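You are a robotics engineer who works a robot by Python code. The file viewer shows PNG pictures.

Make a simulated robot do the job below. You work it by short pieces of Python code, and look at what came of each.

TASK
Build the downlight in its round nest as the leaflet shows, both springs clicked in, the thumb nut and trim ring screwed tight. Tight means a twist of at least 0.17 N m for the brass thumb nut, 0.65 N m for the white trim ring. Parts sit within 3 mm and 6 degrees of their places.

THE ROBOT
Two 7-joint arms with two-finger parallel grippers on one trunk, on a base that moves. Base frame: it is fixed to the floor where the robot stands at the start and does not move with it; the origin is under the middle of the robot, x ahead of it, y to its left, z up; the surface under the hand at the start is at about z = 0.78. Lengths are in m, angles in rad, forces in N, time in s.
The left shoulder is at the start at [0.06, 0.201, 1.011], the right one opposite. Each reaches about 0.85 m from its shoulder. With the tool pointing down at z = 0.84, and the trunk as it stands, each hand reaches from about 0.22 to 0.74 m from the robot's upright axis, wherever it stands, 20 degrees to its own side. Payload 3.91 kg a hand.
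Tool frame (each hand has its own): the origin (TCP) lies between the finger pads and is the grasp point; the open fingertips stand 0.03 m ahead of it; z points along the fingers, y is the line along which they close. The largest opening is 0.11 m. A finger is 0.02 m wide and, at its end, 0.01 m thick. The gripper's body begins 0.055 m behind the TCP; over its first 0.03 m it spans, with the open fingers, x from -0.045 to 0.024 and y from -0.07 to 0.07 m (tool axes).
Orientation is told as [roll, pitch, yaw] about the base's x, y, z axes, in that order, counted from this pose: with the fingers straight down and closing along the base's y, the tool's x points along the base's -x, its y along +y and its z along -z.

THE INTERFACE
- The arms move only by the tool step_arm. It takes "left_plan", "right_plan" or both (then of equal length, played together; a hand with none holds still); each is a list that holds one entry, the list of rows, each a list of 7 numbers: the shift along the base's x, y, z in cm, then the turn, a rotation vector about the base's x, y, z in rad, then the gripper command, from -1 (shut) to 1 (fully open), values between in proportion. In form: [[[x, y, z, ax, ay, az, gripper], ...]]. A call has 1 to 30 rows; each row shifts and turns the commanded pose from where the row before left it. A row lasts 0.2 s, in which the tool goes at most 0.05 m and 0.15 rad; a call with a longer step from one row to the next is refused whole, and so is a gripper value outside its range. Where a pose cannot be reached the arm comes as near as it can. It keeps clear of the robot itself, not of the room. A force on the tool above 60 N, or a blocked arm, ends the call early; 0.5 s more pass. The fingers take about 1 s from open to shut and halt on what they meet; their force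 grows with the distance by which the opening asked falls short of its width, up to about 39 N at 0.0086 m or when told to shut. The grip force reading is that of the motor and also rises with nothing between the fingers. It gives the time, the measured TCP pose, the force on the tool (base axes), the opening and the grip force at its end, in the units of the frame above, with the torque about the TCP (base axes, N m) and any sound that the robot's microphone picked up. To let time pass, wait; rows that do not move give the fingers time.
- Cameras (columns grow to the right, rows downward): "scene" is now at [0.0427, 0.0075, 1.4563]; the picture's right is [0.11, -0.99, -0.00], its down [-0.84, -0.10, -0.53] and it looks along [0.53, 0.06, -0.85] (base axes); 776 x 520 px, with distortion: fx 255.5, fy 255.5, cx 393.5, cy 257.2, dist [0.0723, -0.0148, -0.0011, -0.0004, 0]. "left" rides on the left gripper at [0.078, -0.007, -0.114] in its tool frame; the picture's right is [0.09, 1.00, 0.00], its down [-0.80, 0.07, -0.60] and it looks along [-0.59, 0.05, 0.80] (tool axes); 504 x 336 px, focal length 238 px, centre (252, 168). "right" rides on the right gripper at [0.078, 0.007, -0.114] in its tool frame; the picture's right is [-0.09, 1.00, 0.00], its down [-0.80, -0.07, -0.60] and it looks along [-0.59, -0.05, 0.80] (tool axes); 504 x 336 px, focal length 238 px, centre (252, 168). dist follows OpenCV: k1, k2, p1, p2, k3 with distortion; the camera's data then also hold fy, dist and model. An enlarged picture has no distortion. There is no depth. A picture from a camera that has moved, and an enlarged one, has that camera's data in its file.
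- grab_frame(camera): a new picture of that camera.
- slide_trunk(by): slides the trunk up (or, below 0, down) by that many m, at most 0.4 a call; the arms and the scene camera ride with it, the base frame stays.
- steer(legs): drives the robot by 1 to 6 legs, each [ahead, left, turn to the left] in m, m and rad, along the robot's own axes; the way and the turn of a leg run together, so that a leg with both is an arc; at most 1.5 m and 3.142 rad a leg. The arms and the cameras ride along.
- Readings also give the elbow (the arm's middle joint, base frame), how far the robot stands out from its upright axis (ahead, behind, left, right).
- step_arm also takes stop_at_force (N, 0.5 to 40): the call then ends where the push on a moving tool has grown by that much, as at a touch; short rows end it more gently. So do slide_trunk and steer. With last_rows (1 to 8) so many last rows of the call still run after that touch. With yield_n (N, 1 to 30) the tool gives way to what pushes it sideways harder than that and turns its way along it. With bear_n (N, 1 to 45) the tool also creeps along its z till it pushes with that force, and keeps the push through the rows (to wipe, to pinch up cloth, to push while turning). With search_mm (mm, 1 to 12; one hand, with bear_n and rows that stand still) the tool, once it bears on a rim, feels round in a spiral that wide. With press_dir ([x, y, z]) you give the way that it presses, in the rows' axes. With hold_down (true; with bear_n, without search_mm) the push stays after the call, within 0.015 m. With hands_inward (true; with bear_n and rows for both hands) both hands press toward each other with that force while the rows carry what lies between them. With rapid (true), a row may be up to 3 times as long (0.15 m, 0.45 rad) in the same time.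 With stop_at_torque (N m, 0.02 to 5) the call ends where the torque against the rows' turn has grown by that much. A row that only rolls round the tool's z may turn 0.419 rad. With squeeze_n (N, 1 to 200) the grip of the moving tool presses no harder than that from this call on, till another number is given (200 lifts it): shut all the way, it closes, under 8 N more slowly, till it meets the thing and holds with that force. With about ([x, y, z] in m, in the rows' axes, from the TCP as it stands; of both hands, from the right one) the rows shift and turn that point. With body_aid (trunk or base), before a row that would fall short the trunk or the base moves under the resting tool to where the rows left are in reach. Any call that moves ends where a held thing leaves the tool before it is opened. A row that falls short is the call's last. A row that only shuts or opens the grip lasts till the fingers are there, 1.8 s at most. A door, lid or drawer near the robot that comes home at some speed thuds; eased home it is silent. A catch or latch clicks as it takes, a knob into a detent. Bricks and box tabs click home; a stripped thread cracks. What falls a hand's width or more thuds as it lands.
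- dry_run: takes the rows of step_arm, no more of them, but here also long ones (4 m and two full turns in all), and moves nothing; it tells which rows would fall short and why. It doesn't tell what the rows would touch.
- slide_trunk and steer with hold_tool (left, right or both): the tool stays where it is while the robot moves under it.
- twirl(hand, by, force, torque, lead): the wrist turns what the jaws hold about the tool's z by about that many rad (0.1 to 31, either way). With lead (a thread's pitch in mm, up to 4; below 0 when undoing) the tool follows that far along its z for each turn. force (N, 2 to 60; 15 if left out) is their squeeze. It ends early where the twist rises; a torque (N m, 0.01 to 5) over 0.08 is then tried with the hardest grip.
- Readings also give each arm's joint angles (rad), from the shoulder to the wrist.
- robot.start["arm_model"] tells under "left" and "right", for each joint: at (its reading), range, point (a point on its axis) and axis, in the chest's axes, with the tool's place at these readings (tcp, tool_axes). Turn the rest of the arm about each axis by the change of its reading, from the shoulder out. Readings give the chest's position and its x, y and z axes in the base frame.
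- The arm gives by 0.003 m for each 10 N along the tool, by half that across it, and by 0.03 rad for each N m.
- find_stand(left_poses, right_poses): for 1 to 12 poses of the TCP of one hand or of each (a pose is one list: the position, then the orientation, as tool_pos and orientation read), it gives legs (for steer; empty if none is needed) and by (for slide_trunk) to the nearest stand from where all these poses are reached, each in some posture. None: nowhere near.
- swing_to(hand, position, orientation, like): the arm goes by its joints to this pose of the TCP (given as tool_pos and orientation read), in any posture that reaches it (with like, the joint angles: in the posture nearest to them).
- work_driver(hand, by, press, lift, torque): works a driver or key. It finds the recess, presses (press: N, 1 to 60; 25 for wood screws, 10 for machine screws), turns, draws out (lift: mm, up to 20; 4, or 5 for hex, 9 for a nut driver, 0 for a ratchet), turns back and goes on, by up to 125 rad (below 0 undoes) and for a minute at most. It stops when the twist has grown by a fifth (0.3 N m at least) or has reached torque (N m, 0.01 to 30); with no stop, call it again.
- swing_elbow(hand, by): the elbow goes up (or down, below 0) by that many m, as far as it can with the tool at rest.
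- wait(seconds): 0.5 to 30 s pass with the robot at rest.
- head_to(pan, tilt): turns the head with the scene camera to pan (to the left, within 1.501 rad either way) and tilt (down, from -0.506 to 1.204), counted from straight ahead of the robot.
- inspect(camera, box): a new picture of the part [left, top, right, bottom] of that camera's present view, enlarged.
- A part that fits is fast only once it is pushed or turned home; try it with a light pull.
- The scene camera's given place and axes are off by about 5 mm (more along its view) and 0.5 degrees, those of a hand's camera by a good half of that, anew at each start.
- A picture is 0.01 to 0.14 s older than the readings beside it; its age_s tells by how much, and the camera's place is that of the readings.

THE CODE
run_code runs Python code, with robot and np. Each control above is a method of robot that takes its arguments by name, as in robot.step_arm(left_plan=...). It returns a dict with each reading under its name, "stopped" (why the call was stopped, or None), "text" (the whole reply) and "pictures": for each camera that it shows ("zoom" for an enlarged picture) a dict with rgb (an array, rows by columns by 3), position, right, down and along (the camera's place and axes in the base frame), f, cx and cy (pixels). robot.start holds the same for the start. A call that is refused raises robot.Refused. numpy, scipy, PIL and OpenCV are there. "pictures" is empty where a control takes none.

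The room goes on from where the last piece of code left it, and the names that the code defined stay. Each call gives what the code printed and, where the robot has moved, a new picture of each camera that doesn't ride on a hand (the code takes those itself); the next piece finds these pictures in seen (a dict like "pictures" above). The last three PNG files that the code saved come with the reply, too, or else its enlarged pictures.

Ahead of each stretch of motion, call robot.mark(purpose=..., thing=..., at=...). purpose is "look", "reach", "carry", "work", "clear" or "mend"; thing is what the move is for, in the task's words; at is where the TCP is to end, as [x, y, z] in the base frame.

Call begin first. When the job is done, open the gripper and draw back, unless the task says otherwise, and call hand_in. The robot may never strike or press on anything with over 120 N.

Request:
begin()

```text
The code runs in /workdir/runs/start0.
t: 0.0
left_tool_pos: [0.4752, 0.0937, 1.1136]
left_orientation: [0.0, 0.001, -0.001]
left_ft_force: [-0.7, 0.0, -0.1]
left_moment: [0.01, -0.01, 0.0]
left_gripper_width: 0.1099
left_grasp_force: 0.0
left_joint angles: [-0.496, 0.473, -0.054, 1.251, -0.29, 1.574, 0.468]
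left_elbow: [0.1929, 0.2376, 1.3223]
right_tool_pos: [0.3605, -0.2614, 1.0946]
right_orientation: [0.0, 0.001, -0.001]
right_ft_force: [0.0, 0.4, 0.3]
right_moment: [0.0, -0.01, 0.0]
right_gripper_width: 0.11
right_grasp_force: 0.1
right_joint angles: [-0.213, -0.019, -0.068, 1.738, -0.349, 1.48, 0.187]
right_elbow: [0.0558, -0.3171, 1.328]
trunk travel left (down, up): [-0.455, 0.135]
robot x, y, heading: [-0.0009, -0.0012, -0.001]
stands out: [0.526, 0.287, 0.308, 0.386]
chest position: [0.0009, -0.0019, 1.0103]
chest axes: [[1.0, 0.0, -0.0015], [0.0, 1.0, 0.0004], [0.0015, -0.0004, 1.0]]
head pan, tilt: [0.115, 1.009]
at 0 s; pictures: scene
```

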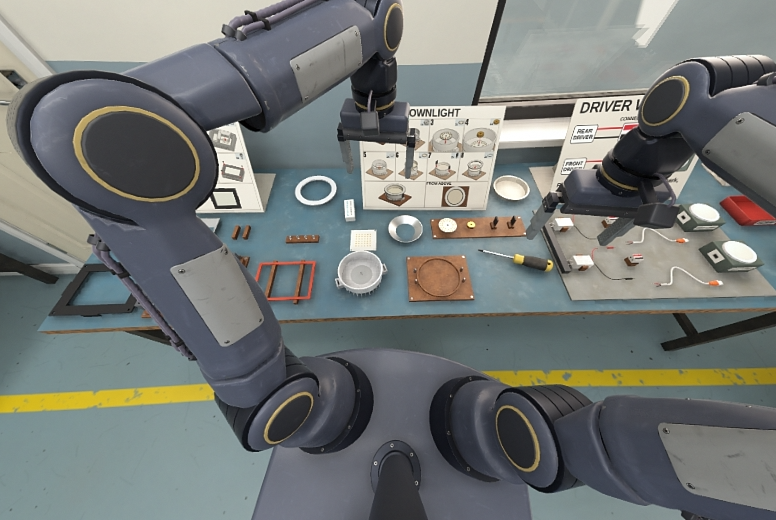

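```python
from PIL import Image
import cv2, json
def save(p,name):
    Image.fromarray(p['rgb']).save(name)
def info(p):
    return {k:(v if k!='rgb' else v.shape) for k,v in p.items()}
print(robot.start.keys())
print(robot.start['arm_model'])
r=robot.inspect(camera='scene',box=[350,95,510,215]); z1=r['pictures']['zoom']; save(z1,'a.png'); print(info(z1))
r=robot.inspect(camera='scene',box=[280,165,560,315]); z2=r['pictures']['zoom']; save(z2,'b.png')
r=robot.grab_frame(camera='left'); save(r['pictures']['left'],'c.png');print(info(r['pictures']['left']))
```

```text
dict_keys(['stopped', 'text', 't', 'left_tool_pos', 'left_orientation', 'left_ft_force', 'left_moment', 'left_gripper_width', 'left_grasp_force', 'left_joint angles', 'left_elbow', 'right_tool_pos', 'right_orientation', 'right_ft_force', 'right_moment', 'right_gripper_width', 'right_grasp_force', 'right_joint angles', 'right_elbow', 'trunk travel left (down, up)', 'robot x, y, heading', 'stands out', 'chest position', 'chest axes', 'head pan, tilt', 'pictures', 'arm_model'])
{'left': {'at': [-0.4962, 0.47281, -0.05376, 1.25088, -0.29025, 1.57359, 0.46827], 'range': [[-2.25147, 2.25147], [-1.46608, 2.05949], [-2.56563, 2.56563], [0.03491, 2.6529], [-2.86234, 2.86234], [-2.00713, 2.00713], [-3.00197, 3.00197]], 'point': [[0.0587, 0.1466, -0.1509], [0.0585, 0.2018, 0.0002], [0.099, 0.2122, 0.0926], [0.1934, 0.2363, 0.3082], [0.2825, 0.1912, 0.3087], [0.4718, 0.0955, 0.3097], [0.472, 0.0954, 0.2397]], 'axis': [[-0.0014, 0.3433, 0.9392], [0.4766, 0.8259, -0.3012], [-0.3991, -0.102, -0.9112], [0.4338, 0.8545, -0.2857], [-0.8923, 0.4514, -0.0049], [0.4514, 0.8923, 0.0005], [-0.002, 0.0005, 1.0]], 'slides': [False, False, False, False, False, False, False], 'tcp': [0.4722, 0.0954, 0.1047], 'tool_axes': [[-1.0, -0.0001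, -0.002], [-0.0001, 1.0, -0.0005], [0.002, -0.0005, -1.0]]}, 'right': {'at': [-0.21276, -0.01868, -0.06859, 1.73748, -0.34889, 1.48021, 0.18605], 'range': [[-2.25147, 2.25147], [-1.46608, 2.05949], [-2.56563, 2.56563], [0.03491, 2.6529], [-2.86234, 2.86234], [-2.00713, 2.00713], [-3.00197, 3.00197]], 'point': [[0.0587, -0.1459, -0.1508], [0.0585, -0.201, 0.0004], [0.0565, -0.2361, 0.0955], [0.0519, -0.318, 0.3174], [0.1496, -0.2996, 0.3086], [0.3573, -0.2605, 0.2898], [0.3574, -0.2605, 0.2198]], 'axis': [[0.0014, 0.3425, -0.9395], [-0.2116, 0.9183, 0.3345], [-0.0196, -0.3461, 0.938], [-0.1442, 0.9293, 0.3399], [0.9789, 0.1842, -0.0885], [-0.185, 0.9827, -0.0006], [0.002, -0.0003, -1.0]], 'slides': [False, False, False, False, False, False, False], 'tcp': [0.3577, -0.2606, 0.0848], 'tool_axes': [[-1.0, 0.0, -0.002], [0.0, 1.0, -0.0003], [0.002, -0.0003, -1.0]]}}
{'position': array([0.0427, 0.0075, 1.4563]), 'right': array([ 1.144e-01, -9.934e-01, -6.000e-04]), 'down': array([-0.8416, -0.0966, -0.5313]), 'along': array([ 0.5278,  0.0613, -0.8472]), 'f': 1141.8, 'cx': 228.5, 'cy': 704.6, 'age_s': 0.041, 'rgb': (519, 776, 3)}
{'position': array([0.3987, 0.0877, 1.2274]), 'right': array([-8.790e-02,  9.961e-01,  5.000e-04]), 'down': array([0.8012, 0.0704, 0.5942]), 'along': array([ 0.5918,  0.0526, -0.8043]), 'f': 237.7, 'cx': 252.0, 'cy': 168.0, 'age_s': 0.043, 'rgb': (336, 504, 3)}
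at 0 s; pictures: a.png, b.png, c.png
```

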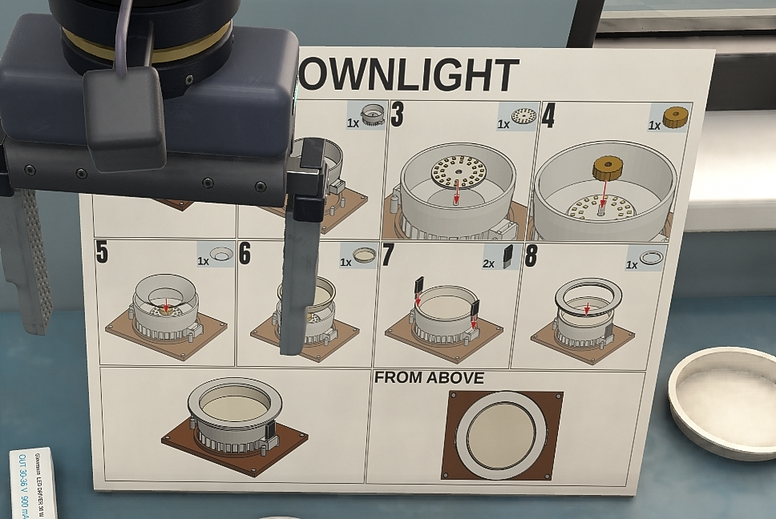

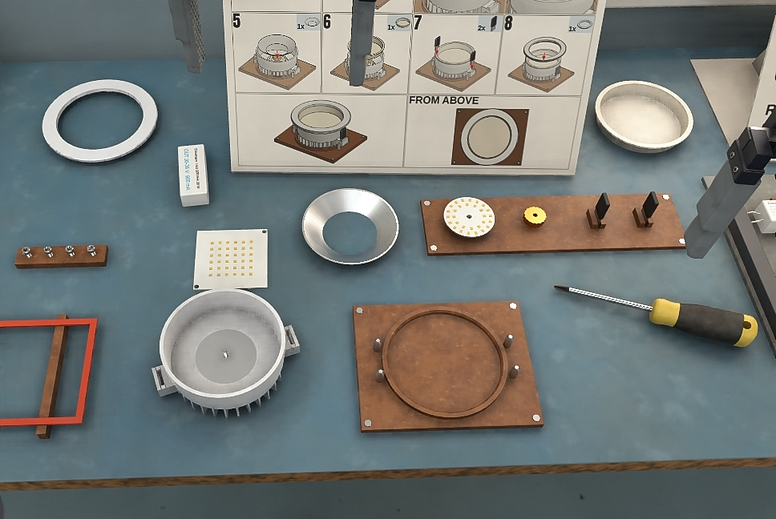

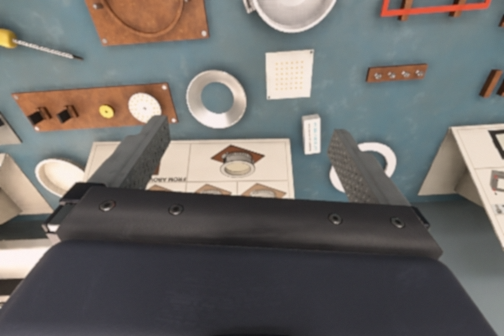

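```python
def zoom(cam,box,name=None):
    r=robot.inspect(camera=cam,box=box); z=r['pictures']['zoom']
    if name: save(z,name)
    return z
def grab(cam,name=None):
    r=robot.grab_frame(camera=cam); z=r['pictures'][cam]
    if name: save(z,name)
    return z
z=zoom('scene',[420,115,505,160],'a.png')
z=zoom('scene',[420,148,505,210],'b.png')
z=zoom('scene',[355,148,430,210],'c.png')
```

```text
at 0 s; pictures: a.png, b.png, c.png
```

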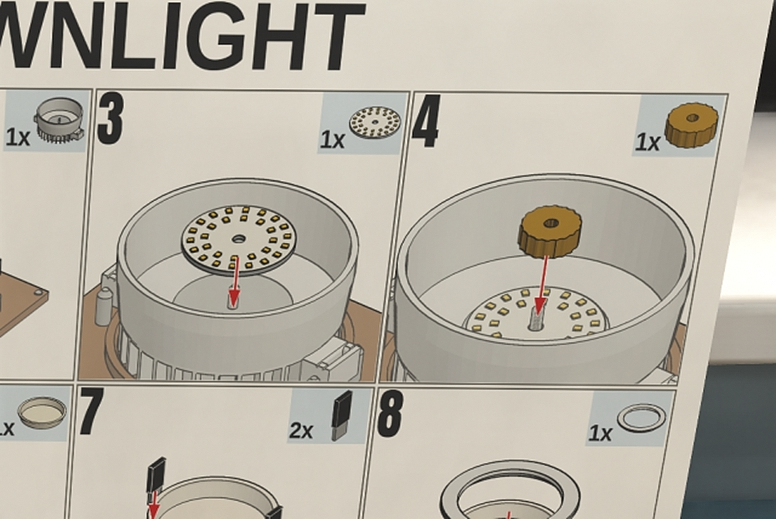

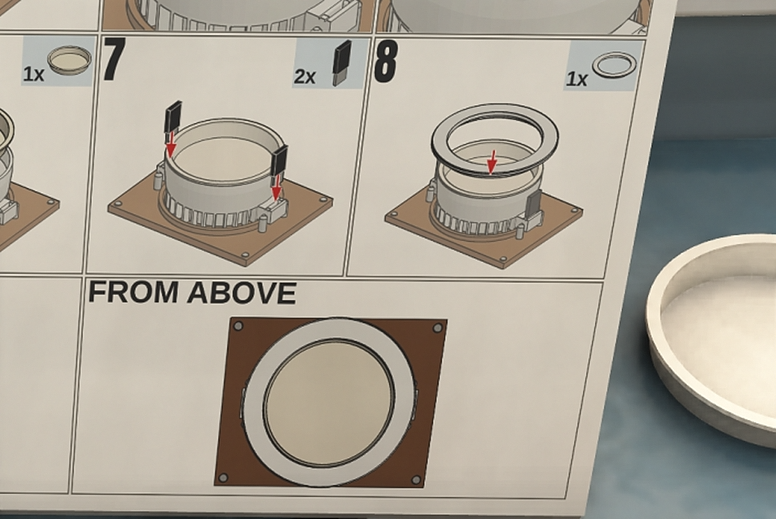

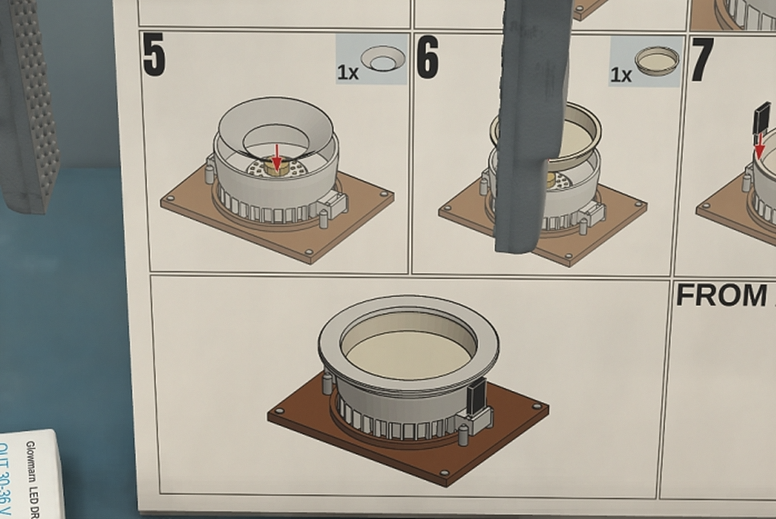

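```python
zh=zoom('scene',[325,245,400,300],'a.png')
zn=zoom('scene',[400,250,480,305],'b.png')
zt=zoom('scene',[425,205,530,245],'c.png')
print(info(zh),info(zn),info(zt))
```

```text
{'position': array([0.0427, 0.0075, 1.4563]), 'right': array([ 1.144e-01, -9.934e-01, -6.000e-04]), 'down': array([-0.8416, -0.0966, -0.5313]), 'along': array([ 0.5278,  0.0613, -0.8472]), 'f': 2416.4, 'cx': 679.3, 'cy': 115.6, 'age_s': 0.041, 'rgb': (519, 776, 3)} {'position': array([0.0427, 0.0075, 1.4563]), 'right': array([ 1.144e-01, -9.934e-01, -6.000e-04]), 'down': array([-0.8416, -0.0966, -0.5313]), 'along': array([ 0.5278,  0.0613, -0.8472]), 'f': 2419.9, 'cx': -49.3, 'cy': 67.8, 'age_s': 0.041, 'rgb': (519, 776, 3)} {'position': array([0.0427, 0.0075, 1.4563]), 'right': array([ 1.144e-01, -9.934e-01, -6.000e-04]), 'down': array([-0.8416, -0.0966, -0.5313]), 'along': array([ 0.5278,  0.0613, -0.8472]), 'f': 1932.3, 'cx': -237.5, 'cy': 501.3, 'age_s': 0.041, 'rgb': (519, 776, 3)}
at 0 s; pictures: a.png, b.png, c.png
```

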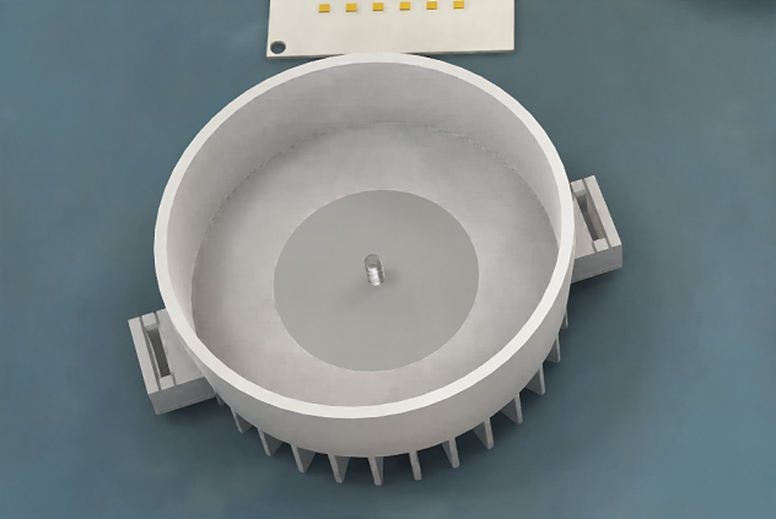

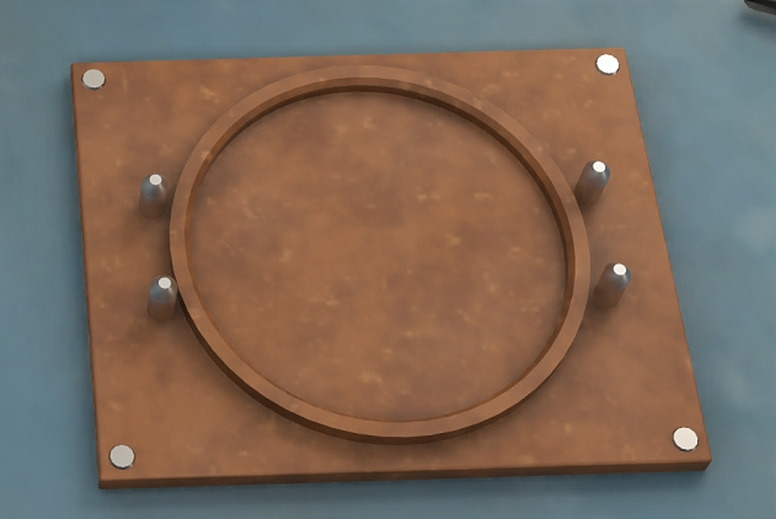

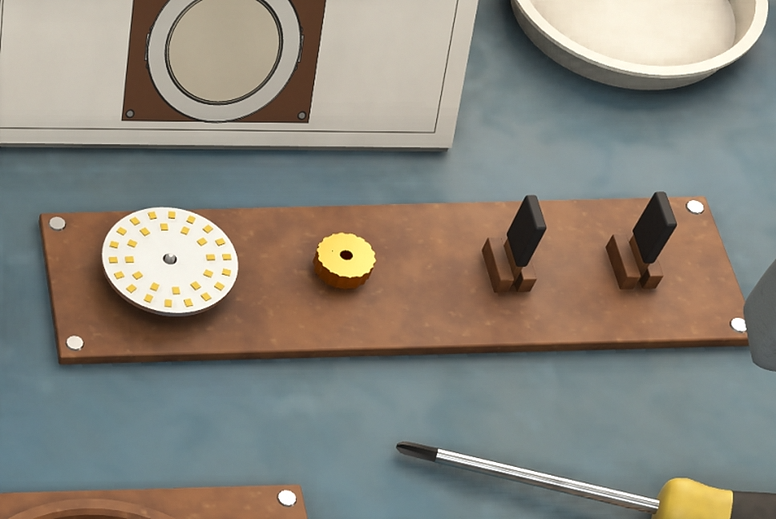

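```python
zr=zoom('scene',[378,208,435,250],'a.png')
zd=zoom('scene',[485,168,540,208],'b.png')
zg=zoom('scene',[286,170,346,212],'c.png')
```

```text
at 0 s; pictures: a.png, b.png, c.png
```

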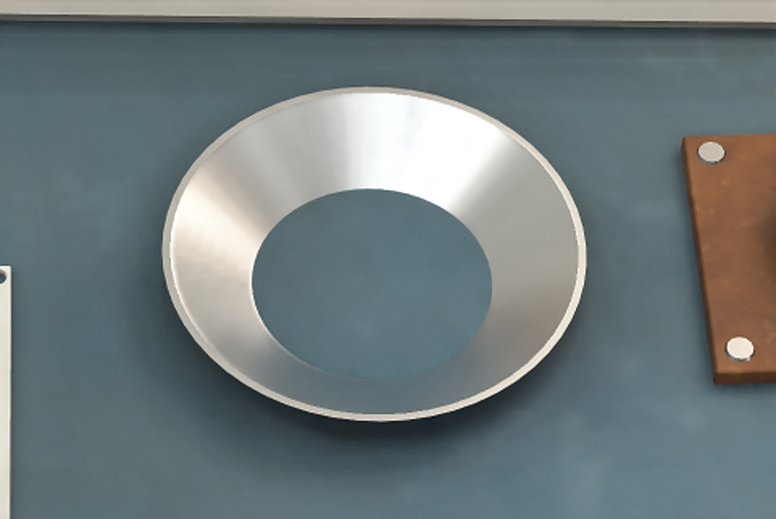

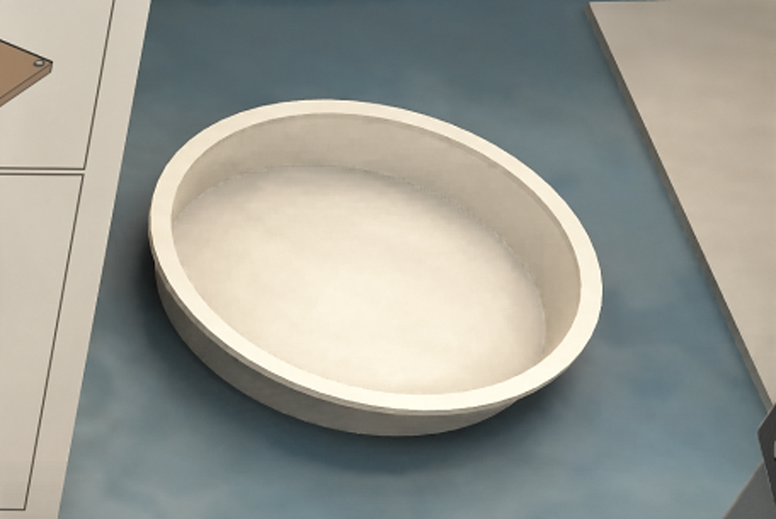

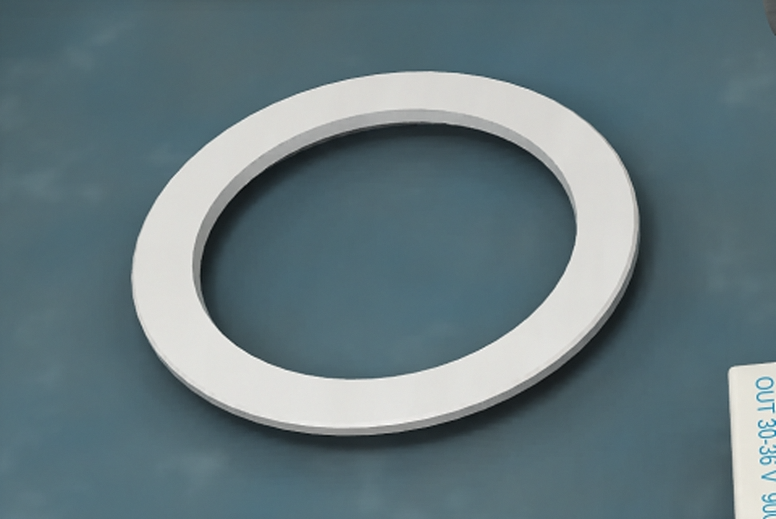

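```python
R0=grab('right','a.png'); L0=grab('left'); S0=grab('scene')
print(info(R0)); print(info(S0))
zl=zoom('left',[0,0,252,168],'b.png')
zl2=zoom('left',[180,0,432,200],'c.png')
```

```text
{'position': array([ 0.284 , -0.2555,  1.2071]), 'right': array([8.800e-02, 9.961e-01, 9.000e-04]), 'down': array([ 0.8005, -0.0713,  0.5951]), 'along': array([ 0.5928, -0.0516, -0.8037]), 'f': 237.7, 'cx': 252.0, 'cy': 168.0, 'age_s': 0.031, 'rgb': (336, 504, 3)}
{'position': array([0.0427, 0.0075, 1.4563]), 'right': array([ 1.144e-01, -9.934e-01, -6.000e-04]), 'down': array([-0.8416, -0.0966, -0.5313]), 'along': array([ 0.5278,  0.0613, -0.8472]), 'f': 255.5, 'cx': 393.5, 'cy': 257.2, 'fy': 255.5, 'dist': array([ 0.0723, -0.0148, -0.0011, -0.0004,  0.    ]), 'model': 'radial', 'age_s': 0.041, 'rgb': (520, 776, 3)}
at 0 s; pictures: a.png, b.png, c.png
```

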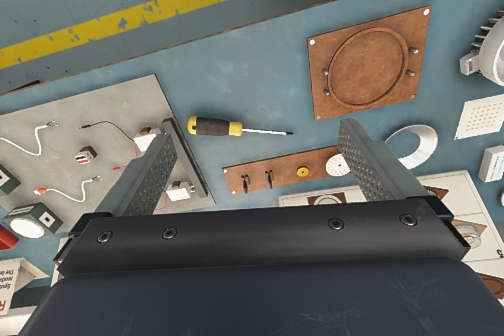

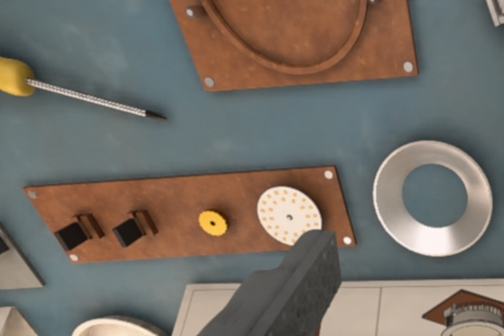

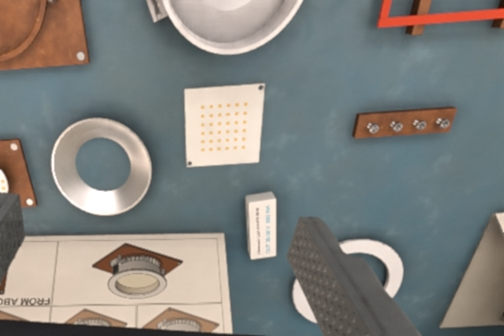

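```python
def ray(p,u,v):
    if 'dist' in p:
        K=np.array([[p['f'],0,p['cx']],[0,p['fy'],p['cy']],[0,0,1.]])
        x,y=cv2.undistortPoints(np.array([[[u,v]]],float),K,np.array(p['dist']))[0,0]
    else:
        x=(u-p['cx'])/p['f']; y=(v-p['cy'])/p['f']
    d=np.array(p['right'])*x+np.array(p['down'])*y+np.array(p['along'])
    return np.array(p['position']),d/np.linalg.norm(d)
def onz(p,u,v,z):
    o,d=ray(p,u,v); return o+d*(z-o[2])/d[2]
def proj(p,P):
    P=np.atleast_2d(P)-np.array(p['position'])
    x=P@np.array(p['right']);y=P@np.array(p['down']);z=P@np.array(p['along'])
    x=x/z;y=y/z
    if 'dist' in p:
        k1,k2,p1,p2,k3=p['dist'];r2=x*x+y*y;f=1+k1*r2+k2*r2*r2+k3*r2**3
        x,y=x*f+2*p1*x*y+p2*(r2+2*x*x),y*f+p1*(r2+2*y*y)+2*p2*x*y
    return np.stack([p['cx']+p['f']*x,p['cy']+p['f']*y],1)
def tri(obs):
    A=np.zeros((3,3));b=np.zeros(3);rs=[]
    for p,u,v in obs:
        o,d=ray(p,u,v);M=np.eye(3)-np.outer(d,d);A+=M;b+=M@o;rs.append((o,M))
    X=np.linalg.solve(A,b)
    return X,[round(float(np.linalg.norm(M@(X-o))*1000),2) for o,M in rs]
def circ(pts):
    pts=np.array(pts)[:,:2];A=np.c_[2*pts,np.ones(len(pts))];b=(pts**2).sum(1)
    s=np.linalg.lstsq(A,b,rcond=None)[0];r=np.sqrt(s[2]+s[0]**2+s[1]**2)
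    return s[:2],r,np.std(np.linalg.norm(pts-s[:2],axis=1)-r)
np.set_printoptions(precision=4,suppress=True)
zR1=zoom('right',[295,0,445,130],'a.png')
zR2=zoom('right',[210,130,360,210],'b.png')
zR3=zoom('right',[384,0,504,180],'c.png')
print(info(zR1),info(zR2),info(zR3),info(zl),info(zl2))
```

```text
{'position': array([ 0.284 , -0.2555,  1.2071]), 'right': array([0.088 , 0.9961, 0.0009]), 'down': array([ 0.8005, -0.0713,  0.5951]), 'along': array([ 0.5928, -0.0516, -0.8037]), 'f': 614.5, 'cx': -53.0, 'cy': 434.2, 'age_s': 0.031, 'rgb': (336, 504, 3)} {'position': array([ 0.284 , -0.2555,  1.2071]), 'right': array([0.088 , 0.9961, 0.0009]), 'down': array([ 0.8005, -0.0713,  0.5951]), 'along': array([ 0.5928, -0.0516, -0.8037]), 'f': 798.8, 'cx': 141.1, 'cy': 161.3, 'age_s': 0.031, 'rgb': (336, 504, 3)} {'position': array([ 0.284 , -0.2555,  1.2071]), 'right': array([0.088 , 0.9961, 0.0009]), 'down': array([ 0.8005, -0.0713,  0.5951]), 'along': array([ 0.5928, -0.0516, -0.8037]), 'f': 443.8, 'cx': 33.6, 'cy': 313.6, 'age_s': 0.031, 'rgb': (336, 504, 3)} {'position': array([0.3987, 0.0877, 1.2274]), 'right': array([-0.0879,  0.9961,  0.0005]), 'down': array([0.8012, 0.0704, 0.5942]), 'along': array([ 0.5918,  0.0526, -0.8043]), 'f': 475.5, 'cx': 504.0, 'cy': 336.0, 'age_s': 0.043, 'rgb': (336, 504, 3)} {'position': array([0.3987, 0.0877, 1.2274]), 'right': array([-0.0879,  0.9961,  0.0005]), 'down': array([0.8012, 0.0704, 0.5942]), 'along': array([ 0.5918,  0.0526, -0.8043]), 'f': 399.4, 'cx': 161.3, 'cy': 282.2, 'age_s': 0.043, 'rgb': (336, 504, 3)}
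at 0 s; pictures: a.png, b.png, c.png
```

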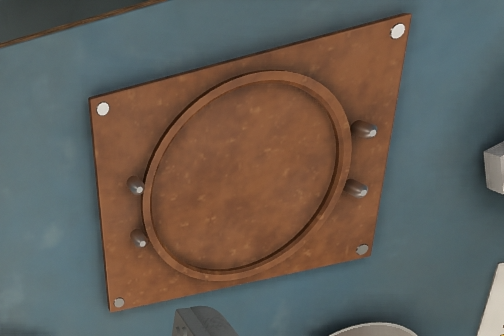

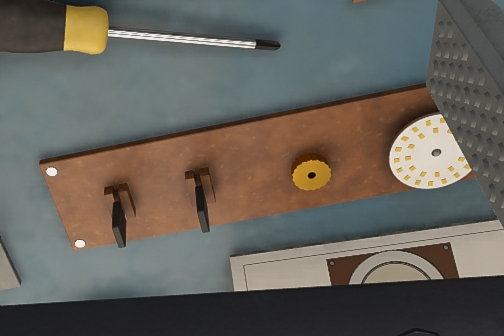

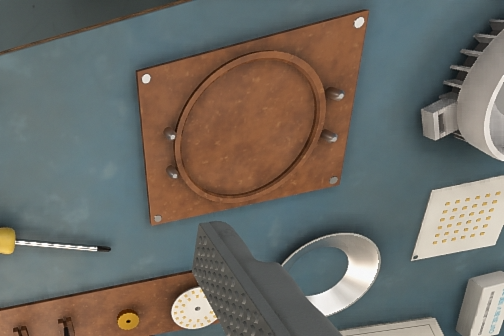

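```python
F={
'nFL':[(zn,93,78),(zR1,362,250),(zl,408,67)],
'nFR':[(zn,607,64),(zR1,119,302),(zl,209,82)],
'nNL':[(zn,122,456),(zR1,398,31)],
'nNR':[(zn,685,438),(zR1,103,109)],
'tFL':[(zt,57,223),(zl,348,241)],
'tNL':[(zt,75,343),(zl,328,175)],
'tFR':[(zt,695,206),(zR2,79,243),(zl,74,258)],
'tNR':[(zt,738,325),(zR2,51,171),(zl,33,194)],
'nut':[(zt,346,255),(zR2,311,175),(zl,212,223)],
'led':[(zt,170,259),(zR2,436,152),(zl,289,217)],
'pinFL':[(zn,155,179),(zR1,364,191)],
'pinNL':[(zn,164,283),(zR1,372,131)],
'pinFR':[(zn,599,166),(zR1,141,242)],
'pinNR':[(zn,619,269),(zR1,138,189)],
}
for k,v in F.items(): print(k,*tri(v))
```

```text
nFL [0.4574 0.0133 0.7939] [3.95, 1.37, 2.84]
nFR [ 0.4826 -0.1501  0.7918] [5.61, 2.65, 3.4]
nNL [ 0.3272 -0.0089  0.7995] [2.18, 2.18]
nNR [ 0.3507 -0.1707  0.8027] [2.89, 2.89]
tFL [ 0.6255 -0.0562  0.7783] [4.06, 4.06]
tNL [ 0.5576 -0.0666  0.7803] [3.35, 3.35]
tFR [ 0.6628 -0.3369  0.7866] [7.27, 4.13, 3.39]
tNR [ 0.5971 -0.3466  0.7858] [7.04, 3.91, 3.52]
nut [ 0.6045 -0.1766  0.8007] [6.06, 2.53, 3.84]
led [ 0.5897 -0.1003  0.8055] [5.53, 1.96, 3.84]
pinFL [ 0.4086 -0.012   0.8186] [0.95, 0.95]
pinNL [ 0.3749 -0.017   0.817 ] [1.19, 1.19]
pinFR [ 0.4273 -0.1448  0.8211] [1.17, 1.17]
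pinNR [ 0.3942 -0.1498  0.8195] [1.88, 1.88]
at 0 s; pictures: none, as the robot has not moved
```

```python
def fitz(p,pts,z):
    return circ([onz(p,u,v,z) for u,v in pts])
for z in [0.82,0.83,0.84,0.85]:
    print('hous outer',z,fitz(zh,[(155,255),(375,52),(577,225),(355,419),(220,375),(520,115)],z),'inner',fitz(zh,[(167,255),(375,62),(564,225),(355,406)],z))
for z in [0.80,0.81,0.82]:
    print('pad',z,fitz(zh,[(274,285),(378,190),(479,275),(372,371)],z))
print('fins',[onz(zh,u,v,0.78) for u,v in [(244,432),(271,455),(303,473),(340,483),(379,485),(417,480),(455,467),(490,448),(519,423),(543,393),(559,361)]])
print('fins',fitz(zh,[(244,432),(271,455),(303,473),(340,483),(379,485),(417,480),(455,467),(490,448),(519,423),(543,393),(559,361)],0.78))
for z in [0.79,0.795,0.80]:
    print('nest in',z,fitz(zn,[(184,240),(365,77),(576,265),(395,422)],z),'out',fitz(zn,[(169,240),(365,65),(591,265),(395,437)],z))
print('refl hole',fitz(zr,[(252,283),(370,188),(492,285),(372,381)],0.78))
for z in [0.795,0.80,0.81]:
    print('refl',z,fitz(zr,[(162,250),(370,86),(587,258),(378,421)],z))
for z in [0.795,0.80,0.81]:
    print('dish',z,fitz(zd,[(149,215),(325,99),(602,290),(430,409)],z),fitz(zd,[(172,218),(330,113),(581,288),(425,394)],z))
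print('dish bottom',fitz(zd,[(160,298),(200,358),(300,418),(395,436),(480,420)],0.78))
for z in [0.785,0.79,0.80]:
    print('ring',z,fitz(zg,[(132,272),(420,71),(636,215),(345,428)],z),fitz(zg,[(193,265),(415,108),(577,222),(355,379)],z))
```

```text
hous outer 0.82 (array([0.3883, 0.1433]), np.float64(0.06289057608869426), np.float64(0.0010788345308449258)) inner (array([0.389 , 0.1431]), np.float64(0.059673505930144435), np.float64(0.00015004523979161768))
hous outer 0.83 (array([0.3829, 0.1412]), np.float64(0.06190219676936904), np.float64(0.0010618797213078305)) inner (array([0.3836, 0.1409]), np.float64(0.058735685626356345), np.float64(0.00014768715021449408))
hous outer 0.84 (array([0.3775, 0.1391]), np.float64(0.06091381745004224), np.float64(0.001044924911770753)) inner (array([0.3781, 0.1388]), np.float64(0.05779786532256384), np.float64(0.00014532906063738585))
hous outer 0.85 (array([0.3721, 0.1369]), np.float64(0.05992543813071823), np.float64(0.0010279701022336439)) inner (array([0.3727, 0.1367]), np.float64(0.05686004501877511), np.float64(0.00014297097106025908))
pad 0.8 (array([0.3822, 0.1407]), np.float64(0.031497099171483856), np.float64(4.049354741891434e-05))
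pad 0.81 (array([0.3771, 0.1387]), np.float64(0.031017179939856948), np.float64(3.9876549896160015e-05))
pad 0.82 (array([0.3719, 0.1367]), np.float64(0.03053726070823305), np.float64(3.9259552373397854e-05))
fins [array([0.3356, 0.1754, 0.78  ]), array([0.329 , 0.1657, 0.78  ]), array([0.3243, 0.1549, 0.78  ]), array([0.3224, 0.1431, 0.78  ]), array([0.3231, 0.1313, 0.78  ]), array([0.326 , 0.1202, 0.78  ]), array([0.3315, 0.1095, 0.78  ]), array([0.3389, 0.1   , 0.78  ]), array([0.3482, 0.0925, 0.78  ]), array([0.359 , 0.0866, 0.78  ]), array([0.3704, 0.0833, 0.78  ])]
fins (array([0.3794, 0.1397]), np.float64(0.056833094925570045), np.float64(0.00020726843695799229))
nest in 0.79 (array([ 0.4094, -0.0839]), np.float64(0.06054895140317616), np.float64(8.169142975062724e-05)) out (array([ 0.4093, -0.0839]), np.float64(0.06521721735762787), np.float64(3.9745245825941654e-05))
nest in 0.795 (array([ 0.4067, -0.0833]), np.float64(0.060094584365781537), np.float64(8.107840686490236e-05)) out (array([ 0.4066, -0.0832]), np.float64(0.0647278190583806), np.float64(3.944699244289385e-05))
nest in 0.8 (array([ 0.4039, -0.0826]), np.float64(0.05964021732838728), np.float64(8.046538397918262e-05)) out (array([ 0.4038, -0.0825]), np.float64(0.06423842075913394), np.float64(3.914873905984317e-05))
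refl hole (array([0.5712, 0.0295]), np.float64(0.032497770855266006), np.float64(0.00023783055410853506))
refl 0.795 (array([0.5713, 0.0294]), np.float64(0.05628939485208701), np.float64(4.493347083198225e-05))
refl 0.8 (array([0.5673, 0.0293]), np.float64(0.05586379833876641), np.float64(4.4593734926733414e-05))
refl 0.81 (array([0.5593, 0.0289]), np.float64(0.055012605312122216), np.float64(4.391426311617038e-05))
dish 0.795 (array([ 0.7988, -0.332 ]), np.float64(0.06166177358109409), np.float64(3.961209870525801e-05)) (array([ 0.7986, -0.3324]), np.float64(0.055783161884848276), np.float64(7.320163700795739e-05))
dish 0.8 (array([ 0.793 , -0.3295]), np.float64(0.061195557237671346), np.float64(3.9312596976047425e-05)) (array([ 0.7929, -0.3298]), np.float64(0.05536139293063094), np.float64(7.264816931545491e-05))
dish 0.81 (array([ 0.7816, -0.3243]), np.float64(0.06026312455081882), np.float64(3.8713593517630124e-05)) (array([ 0.7815, -0.3247]), np.float64(0.0545178550221972), np.float64(7.154123393049567e-05))
dish bottom (array([ 0.7964, -0.3312]), np.float64(0.054514055673010715), np.float64(0.00017632760713266545))
ring 0.785 (array([0.7189, 0.3719]), np.float64(0.0744731254638241), np.float64(0.0004070956078157994)) (array([0.72  , 0.3721]), np.float64(0.05670677940634328), np.float64(0.00024856117654446504))
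ring 0.79 (array([0.7138, 0.3691]), np.float64(0.07391843214144163), np.float64(0.00040406346415562634)) (array([0.715 , 0.3694]), np.float64(0.05628441400036698), np.float64(0.0002467098345472872))
ring 0.8 (array([0.7037, 0.3637]), np.float64(0.07280904549666653), np.float64(0.00039799917683527045)) (array([0.7049, 0.3639]), np.float64(0.05543968318841384), np.float64(0.00024300715055286385))
at 0 s; pictures: none, as the robot has not moved
```

```python
zf=zoom('scene',[330,125,425,185],'a.png')
zf2=zoom('scene',[515,185,645,255],'b.png')
zR4=zoom('right',[378,115,448,180],'c.png')
```

```text
at 0 s; pictures: a.png, b.png, c.png
```

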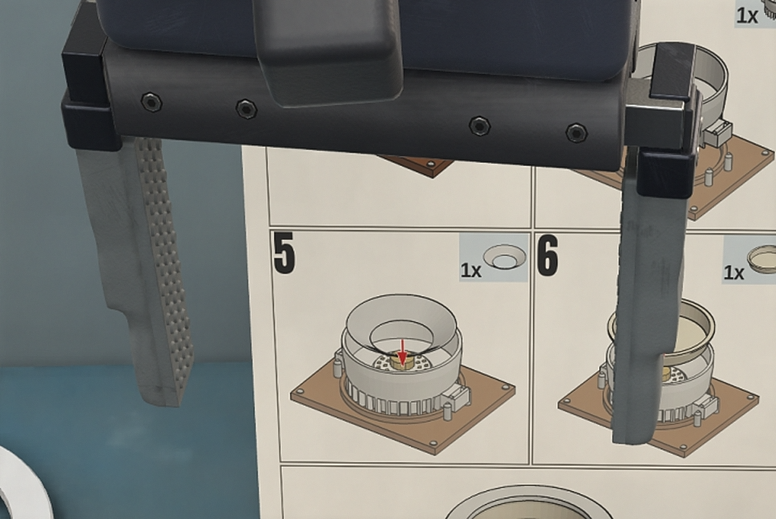

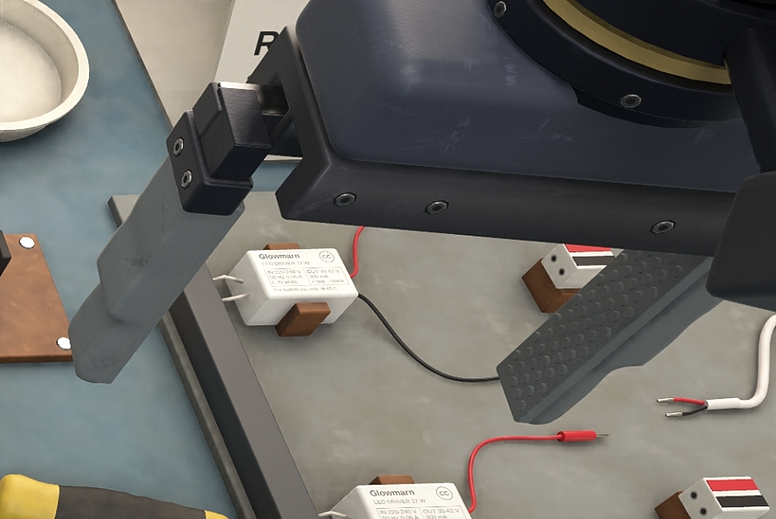

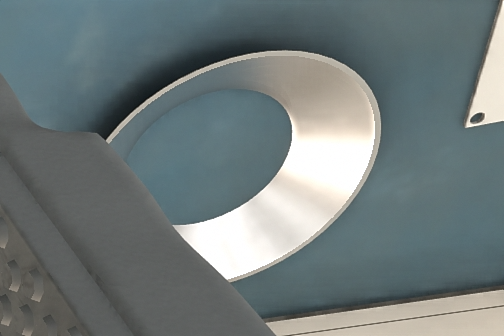

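```python
zL4=zoom('left',[176,65,256,133],'a.png')
zs=zoom('scene',[484,210,524,236],'b.png')
zRs=zoom('right',[232,160,292,200],'c.png')
```

```text
at 0 s; pictures: a.png, b.png, c.png
```

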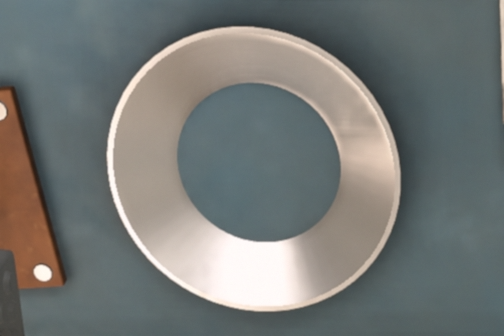

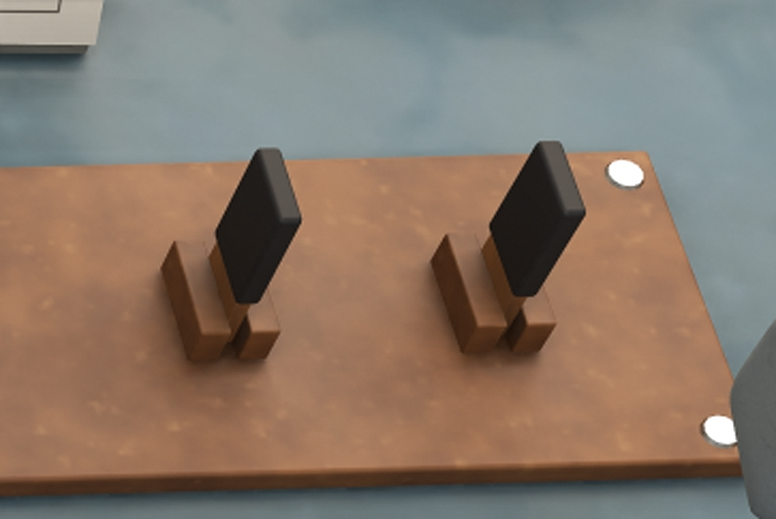

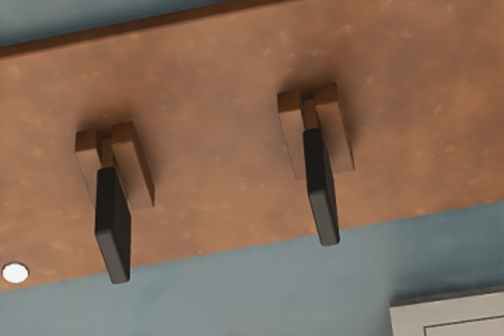

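```python
fL1=zoom('left',[110,100,194,156]); fL2=zoom('left',[310,115,394,171])
fR1=zoom('right',[115,120,199,176]); fR2=zoom('right',[320,105,404,161])
def mont(ps,name,cols=2,scale=1):
    ims=[p['rgb'] if isinstance(p,dict) else p for p in ps]
    h=max(i.shape[0] for i in ims);w=max(i.shape[1] for i in ims)
    rows=(len(ims)+cols-1)//cols
    M=np.zeros((rows*h,cols*w,3),np.uint8)
    for k,i in enumerate(ims): M[(k//cols)*h:(k//cols)*h+i.shape[0],(k%cols)*w:(k%cols)*w+i.shape[1]]=i
    if scale!=1: M=cv2.resize(M,None,fx=scale,fy=scale,interpolation=cv2.INTER_CUBIC)
    Image.fromarray(M).save(name)
from scipy.spatial.transform import Rotation as Rot, Slerp
R00=np.diag([-1.,1,-1])
def Rtool(o): return Rot.from_euler('xyz',o).as_matrix()@R00
def draw(p,pts,img=None,col=(255,0,0),r=2):
    img=p['rgb'].copy() if img is None else img
    for u,v in proj(p,pts):
        if abs(u)<5000 and abs(v)<5000: cv2.circle(img,(int(round(u*16)),int(round(v*16))),int(r*16),col,-1,cv2.LINE_AA,4)
    return img
st=robot.start
out=[]
for h,ps in (('left',(fL1,fL2)),('right',(fR1,fR2))):
    T=np.array(st[h+'_tool_pos']);Rm=Rtool(st[h+'_orientation'])
    print(h,T,st[h+'_orientation'],Rm.T@(ps[0]['position']-T),Rm.T@ps[0]['right'],Rm.T@ps[0]['along'])
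    pts=[T+Rm@np.array([x,s*y,z]) for x in(-.01,.01) for s in(-1,1) for y in(.055,.065) for z in (.03,)]
    for p in ps: out.append(draw(p,pts))
mont(out,'a.png')
```

```text
left [0.4752 0.0937 1.1136] [0.0, 0.001, -0.001] [ 0.0766 -0.0061 -0.1137] [ 0.0889  0.996  -0.0004] [-0.5926  0.0532  0.8037]
right [ 0.3605 -0.2614  1.0946] [0.0, 0.001, -0.001] [ 0.0766  0.0058 -0.1124] [-0.087   0.9962 -0.001 ] [-0.5937 -0.051   0.8031]
at 0 s; pictures: a.png
```

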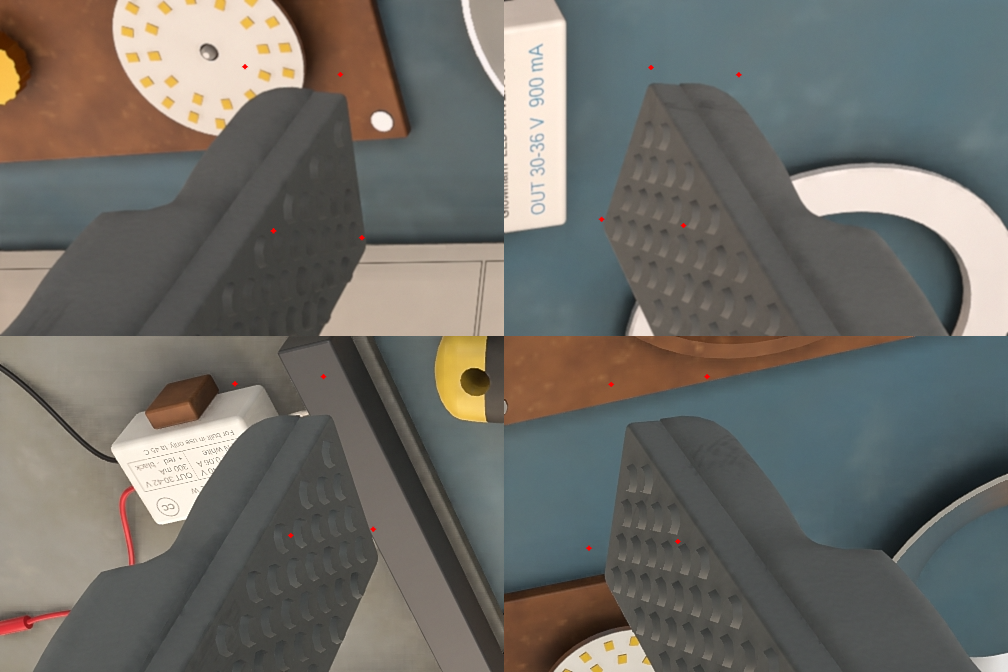

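```python
r=robot.grab_frame(camera='left'); print(r['text']); print(r.keys())
from scipy.ndimage import map_coordinates, gaussian_filter
from scipy.optimize import least_squares
def cpts(c,r,a):
    a=np.asarray(a); return np.c_[c[0]+r*np.cos(a),c[1]+r*np.sin(a),np.full(len(a),c[2])]
def edges(p,c,r,w=5,arc=(0,360),n=120,sign=0,thr=3,sig=0.8):
    img=gaussian_filter(p['rgb'].astype(float),(sig,sig,0))
    a=np.radians(np.linspace(arc[0],arc[1],n,endpoint=False))
    P=proj(p,cpts(c,r,a));T=proj(p,cpts(c,r,a+1e-3))-P;T/=np.linalg.norm(T,axis=1)[:,None]
    N=np.c_[T[:,1],-T[:,0]]; O=proj(p,cpts(c,r*1.01,a))-P; N*=np.sign((N*O).sum(1))[:,None]
    s=np.arange(-w,w+.01,.25);out=[]
    H,W=img.shape[:2]
    for q,nn in zip(P,N):
        L=q+s[:,None]*nn
        if L[:,0].min()<1 or L[:,1].min()<1 or L[:,0].max()>W-2 or L[:,1].max()>H-2: continue
        v=np.stack([map_coordinates(img[...,k],[L[:,1],L[:,0]],order=1) for k in range(3)],1)
        g3=np.gradient(gaussian_filter(v,(2,0)),.25,axis=0)
        g=np.linalg.norm(g3,axis=1)/1.73 if sign==0 else sign*g3.mean(1)
        i=g.argmax()
        if 0<i<len(s)-1 and g[i]>thr: out.append(L[i])
    return np.array(out)
def rfit(p,E,z):
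    Q=np.array([onz(p,u,v,z)[:2] for u,v in E]);c,r,_=circ(Q)
    f=lambda x:np.linalg.norm(Q-x[:2],axis=1)-x[2]
    x=least_squares(f,[*c,r],loss='cauchy',f_scale=.0002).x
    e=f(x);k=np.abs(e)<max(.00025,2.5*1.48*np.median(np.abs(e)))
    return np.array([x[0],x[1],z]),x[2],E[k],e[k].std()
def fitc(p,c,r,w=(8,3),**kw):
    c=np.array(c,float)
    for ww in w:
        E=edges(p,c,r,w=ww,**kw);c,r,E,sd=rfit(p,E,c[2])
    return c,r,E,sd
def dots(p,Es,img=None):
    img=p['rgb'].copy() if img is None else img
    for E,col in zip(Es,[(255,0,0),(0,255,0),(0,0,255),(255,0,255),(0,255,255)]*3):
        for u,v in E: cv2.circle(img,(int(u*16),int(v*16)),14,col,-1,cv2.LINE_AA,4)
    return img
C={}
def fc(name,p,c,r,**kw):
    c,r,E,sd=fitc(p,c,r,**kw);C.setdefault(name,[]).append((p,E));print(name,c,round(r,5),len(E),round(sd*1000,3));return E
o=[]
o.append(dots(zh,[fc('h_out',zh,[.3792,.1392,.838],.061,sign=-1,w=(6,3)),fc('h_in',zh,[.3792,.1392,.838],.058,sign=1,w=(4,3)),fc('h_pad',zh,[.3796,.1397,.805],.0312,sign=1)]))
o.append(dots(zr,[fc('r_out',zr,[.5713,.0294,.795],.0563,sign=-1,w=(4,3)),fc('r_in',zr,[.5712,.0295,.78],.0325,sign=1,w=(4,3))]))
o.append(dots(zd,[fc('d_out',zd,[.7965,-.331,.797],.0615,sign=-1,w=(4,3)),fc('d_in',zd,[.7965,-.331,.797],.0556,sign=1,w=(4,3))]))
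o.append(dots(zg,[fc('g_out',zg,[.7145,.3691,.79],.0739,sign=-1,w=(5,3)),fc('g_in',zg,[.7145,.3691,.79],.0563,sign=1,w=(5,3))]))
mont(o,'a.png')
c,r,_=fitz(zL4,[(107,158),(240,26),(401,180),(268,312)],.795);c2,r2,_=fitz(zL4,[(178,157),(252,83),(341,168),(266,241)],.78)
o=[dots(zL4,[fc('r_out',zL4,[*c,.795],r,sign=-1,w=(4,3)),fc('r_in',zL4,[*c2,.78],r2,sign=1,w=(4,3))])]
c,r,_=fitz(zR4,[(108,138),(285,50),(381,128),(240,279),(190,75)],.795);c2,r2,_=fitz(zR4,[(245,90),(292,130),(180,225),(128,158)],.78)
o.append(dots(zR4,[fc('r_out',zR4,[*c,.795],r,sign=-1,w=(4,3)),fc('r_in',zR4,[*c2,.78],r2,sign=1,w=(4,3))]))
mont(o,'b.png')
```

```text
taken
dict_keys(['stopped', 'text', 'taken', 'pictures'])
h_out [0.3792 0.1398 0.838 ] 0.06147 119 0.054
h_in [0.3792 0.1398 0.838 ] 0.05787 120 0.068
h_pad [0.3797 0.1399 0.805 ] 0.03129 119 0.057
r_out [0.5712 0.0296 0.795 ] 0.05618 120 0.053
r_in [0.5715 0.0296 0.78  ] 0.03231 90 0.042
d_out [ 0.7963 -0.3311  0.797 ] 0.06144 120 0.092
d_in [ 0.7963 -0.3311  0.797 ] 0.05576 120 0.089
g_out [0.7138 0.369  0.79  ] 0.074 119 0.168
g_in [0.7148 0.3695 0.79  ] 0.05626 117 0.082
r_out [0.5678 0.036  0.795 ] 0.0553 120 0.054
r_in [0.568  0.0359 0.78  ] 0.03169 120 0.063
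r_out [0.5694 0.0387 0.795 ] 0.05576 76 0.084
r_in [0.5696 0.0391 0.78  ] 0.03195 62 0.067
at 0 s; pictures: a.png, b.png
```

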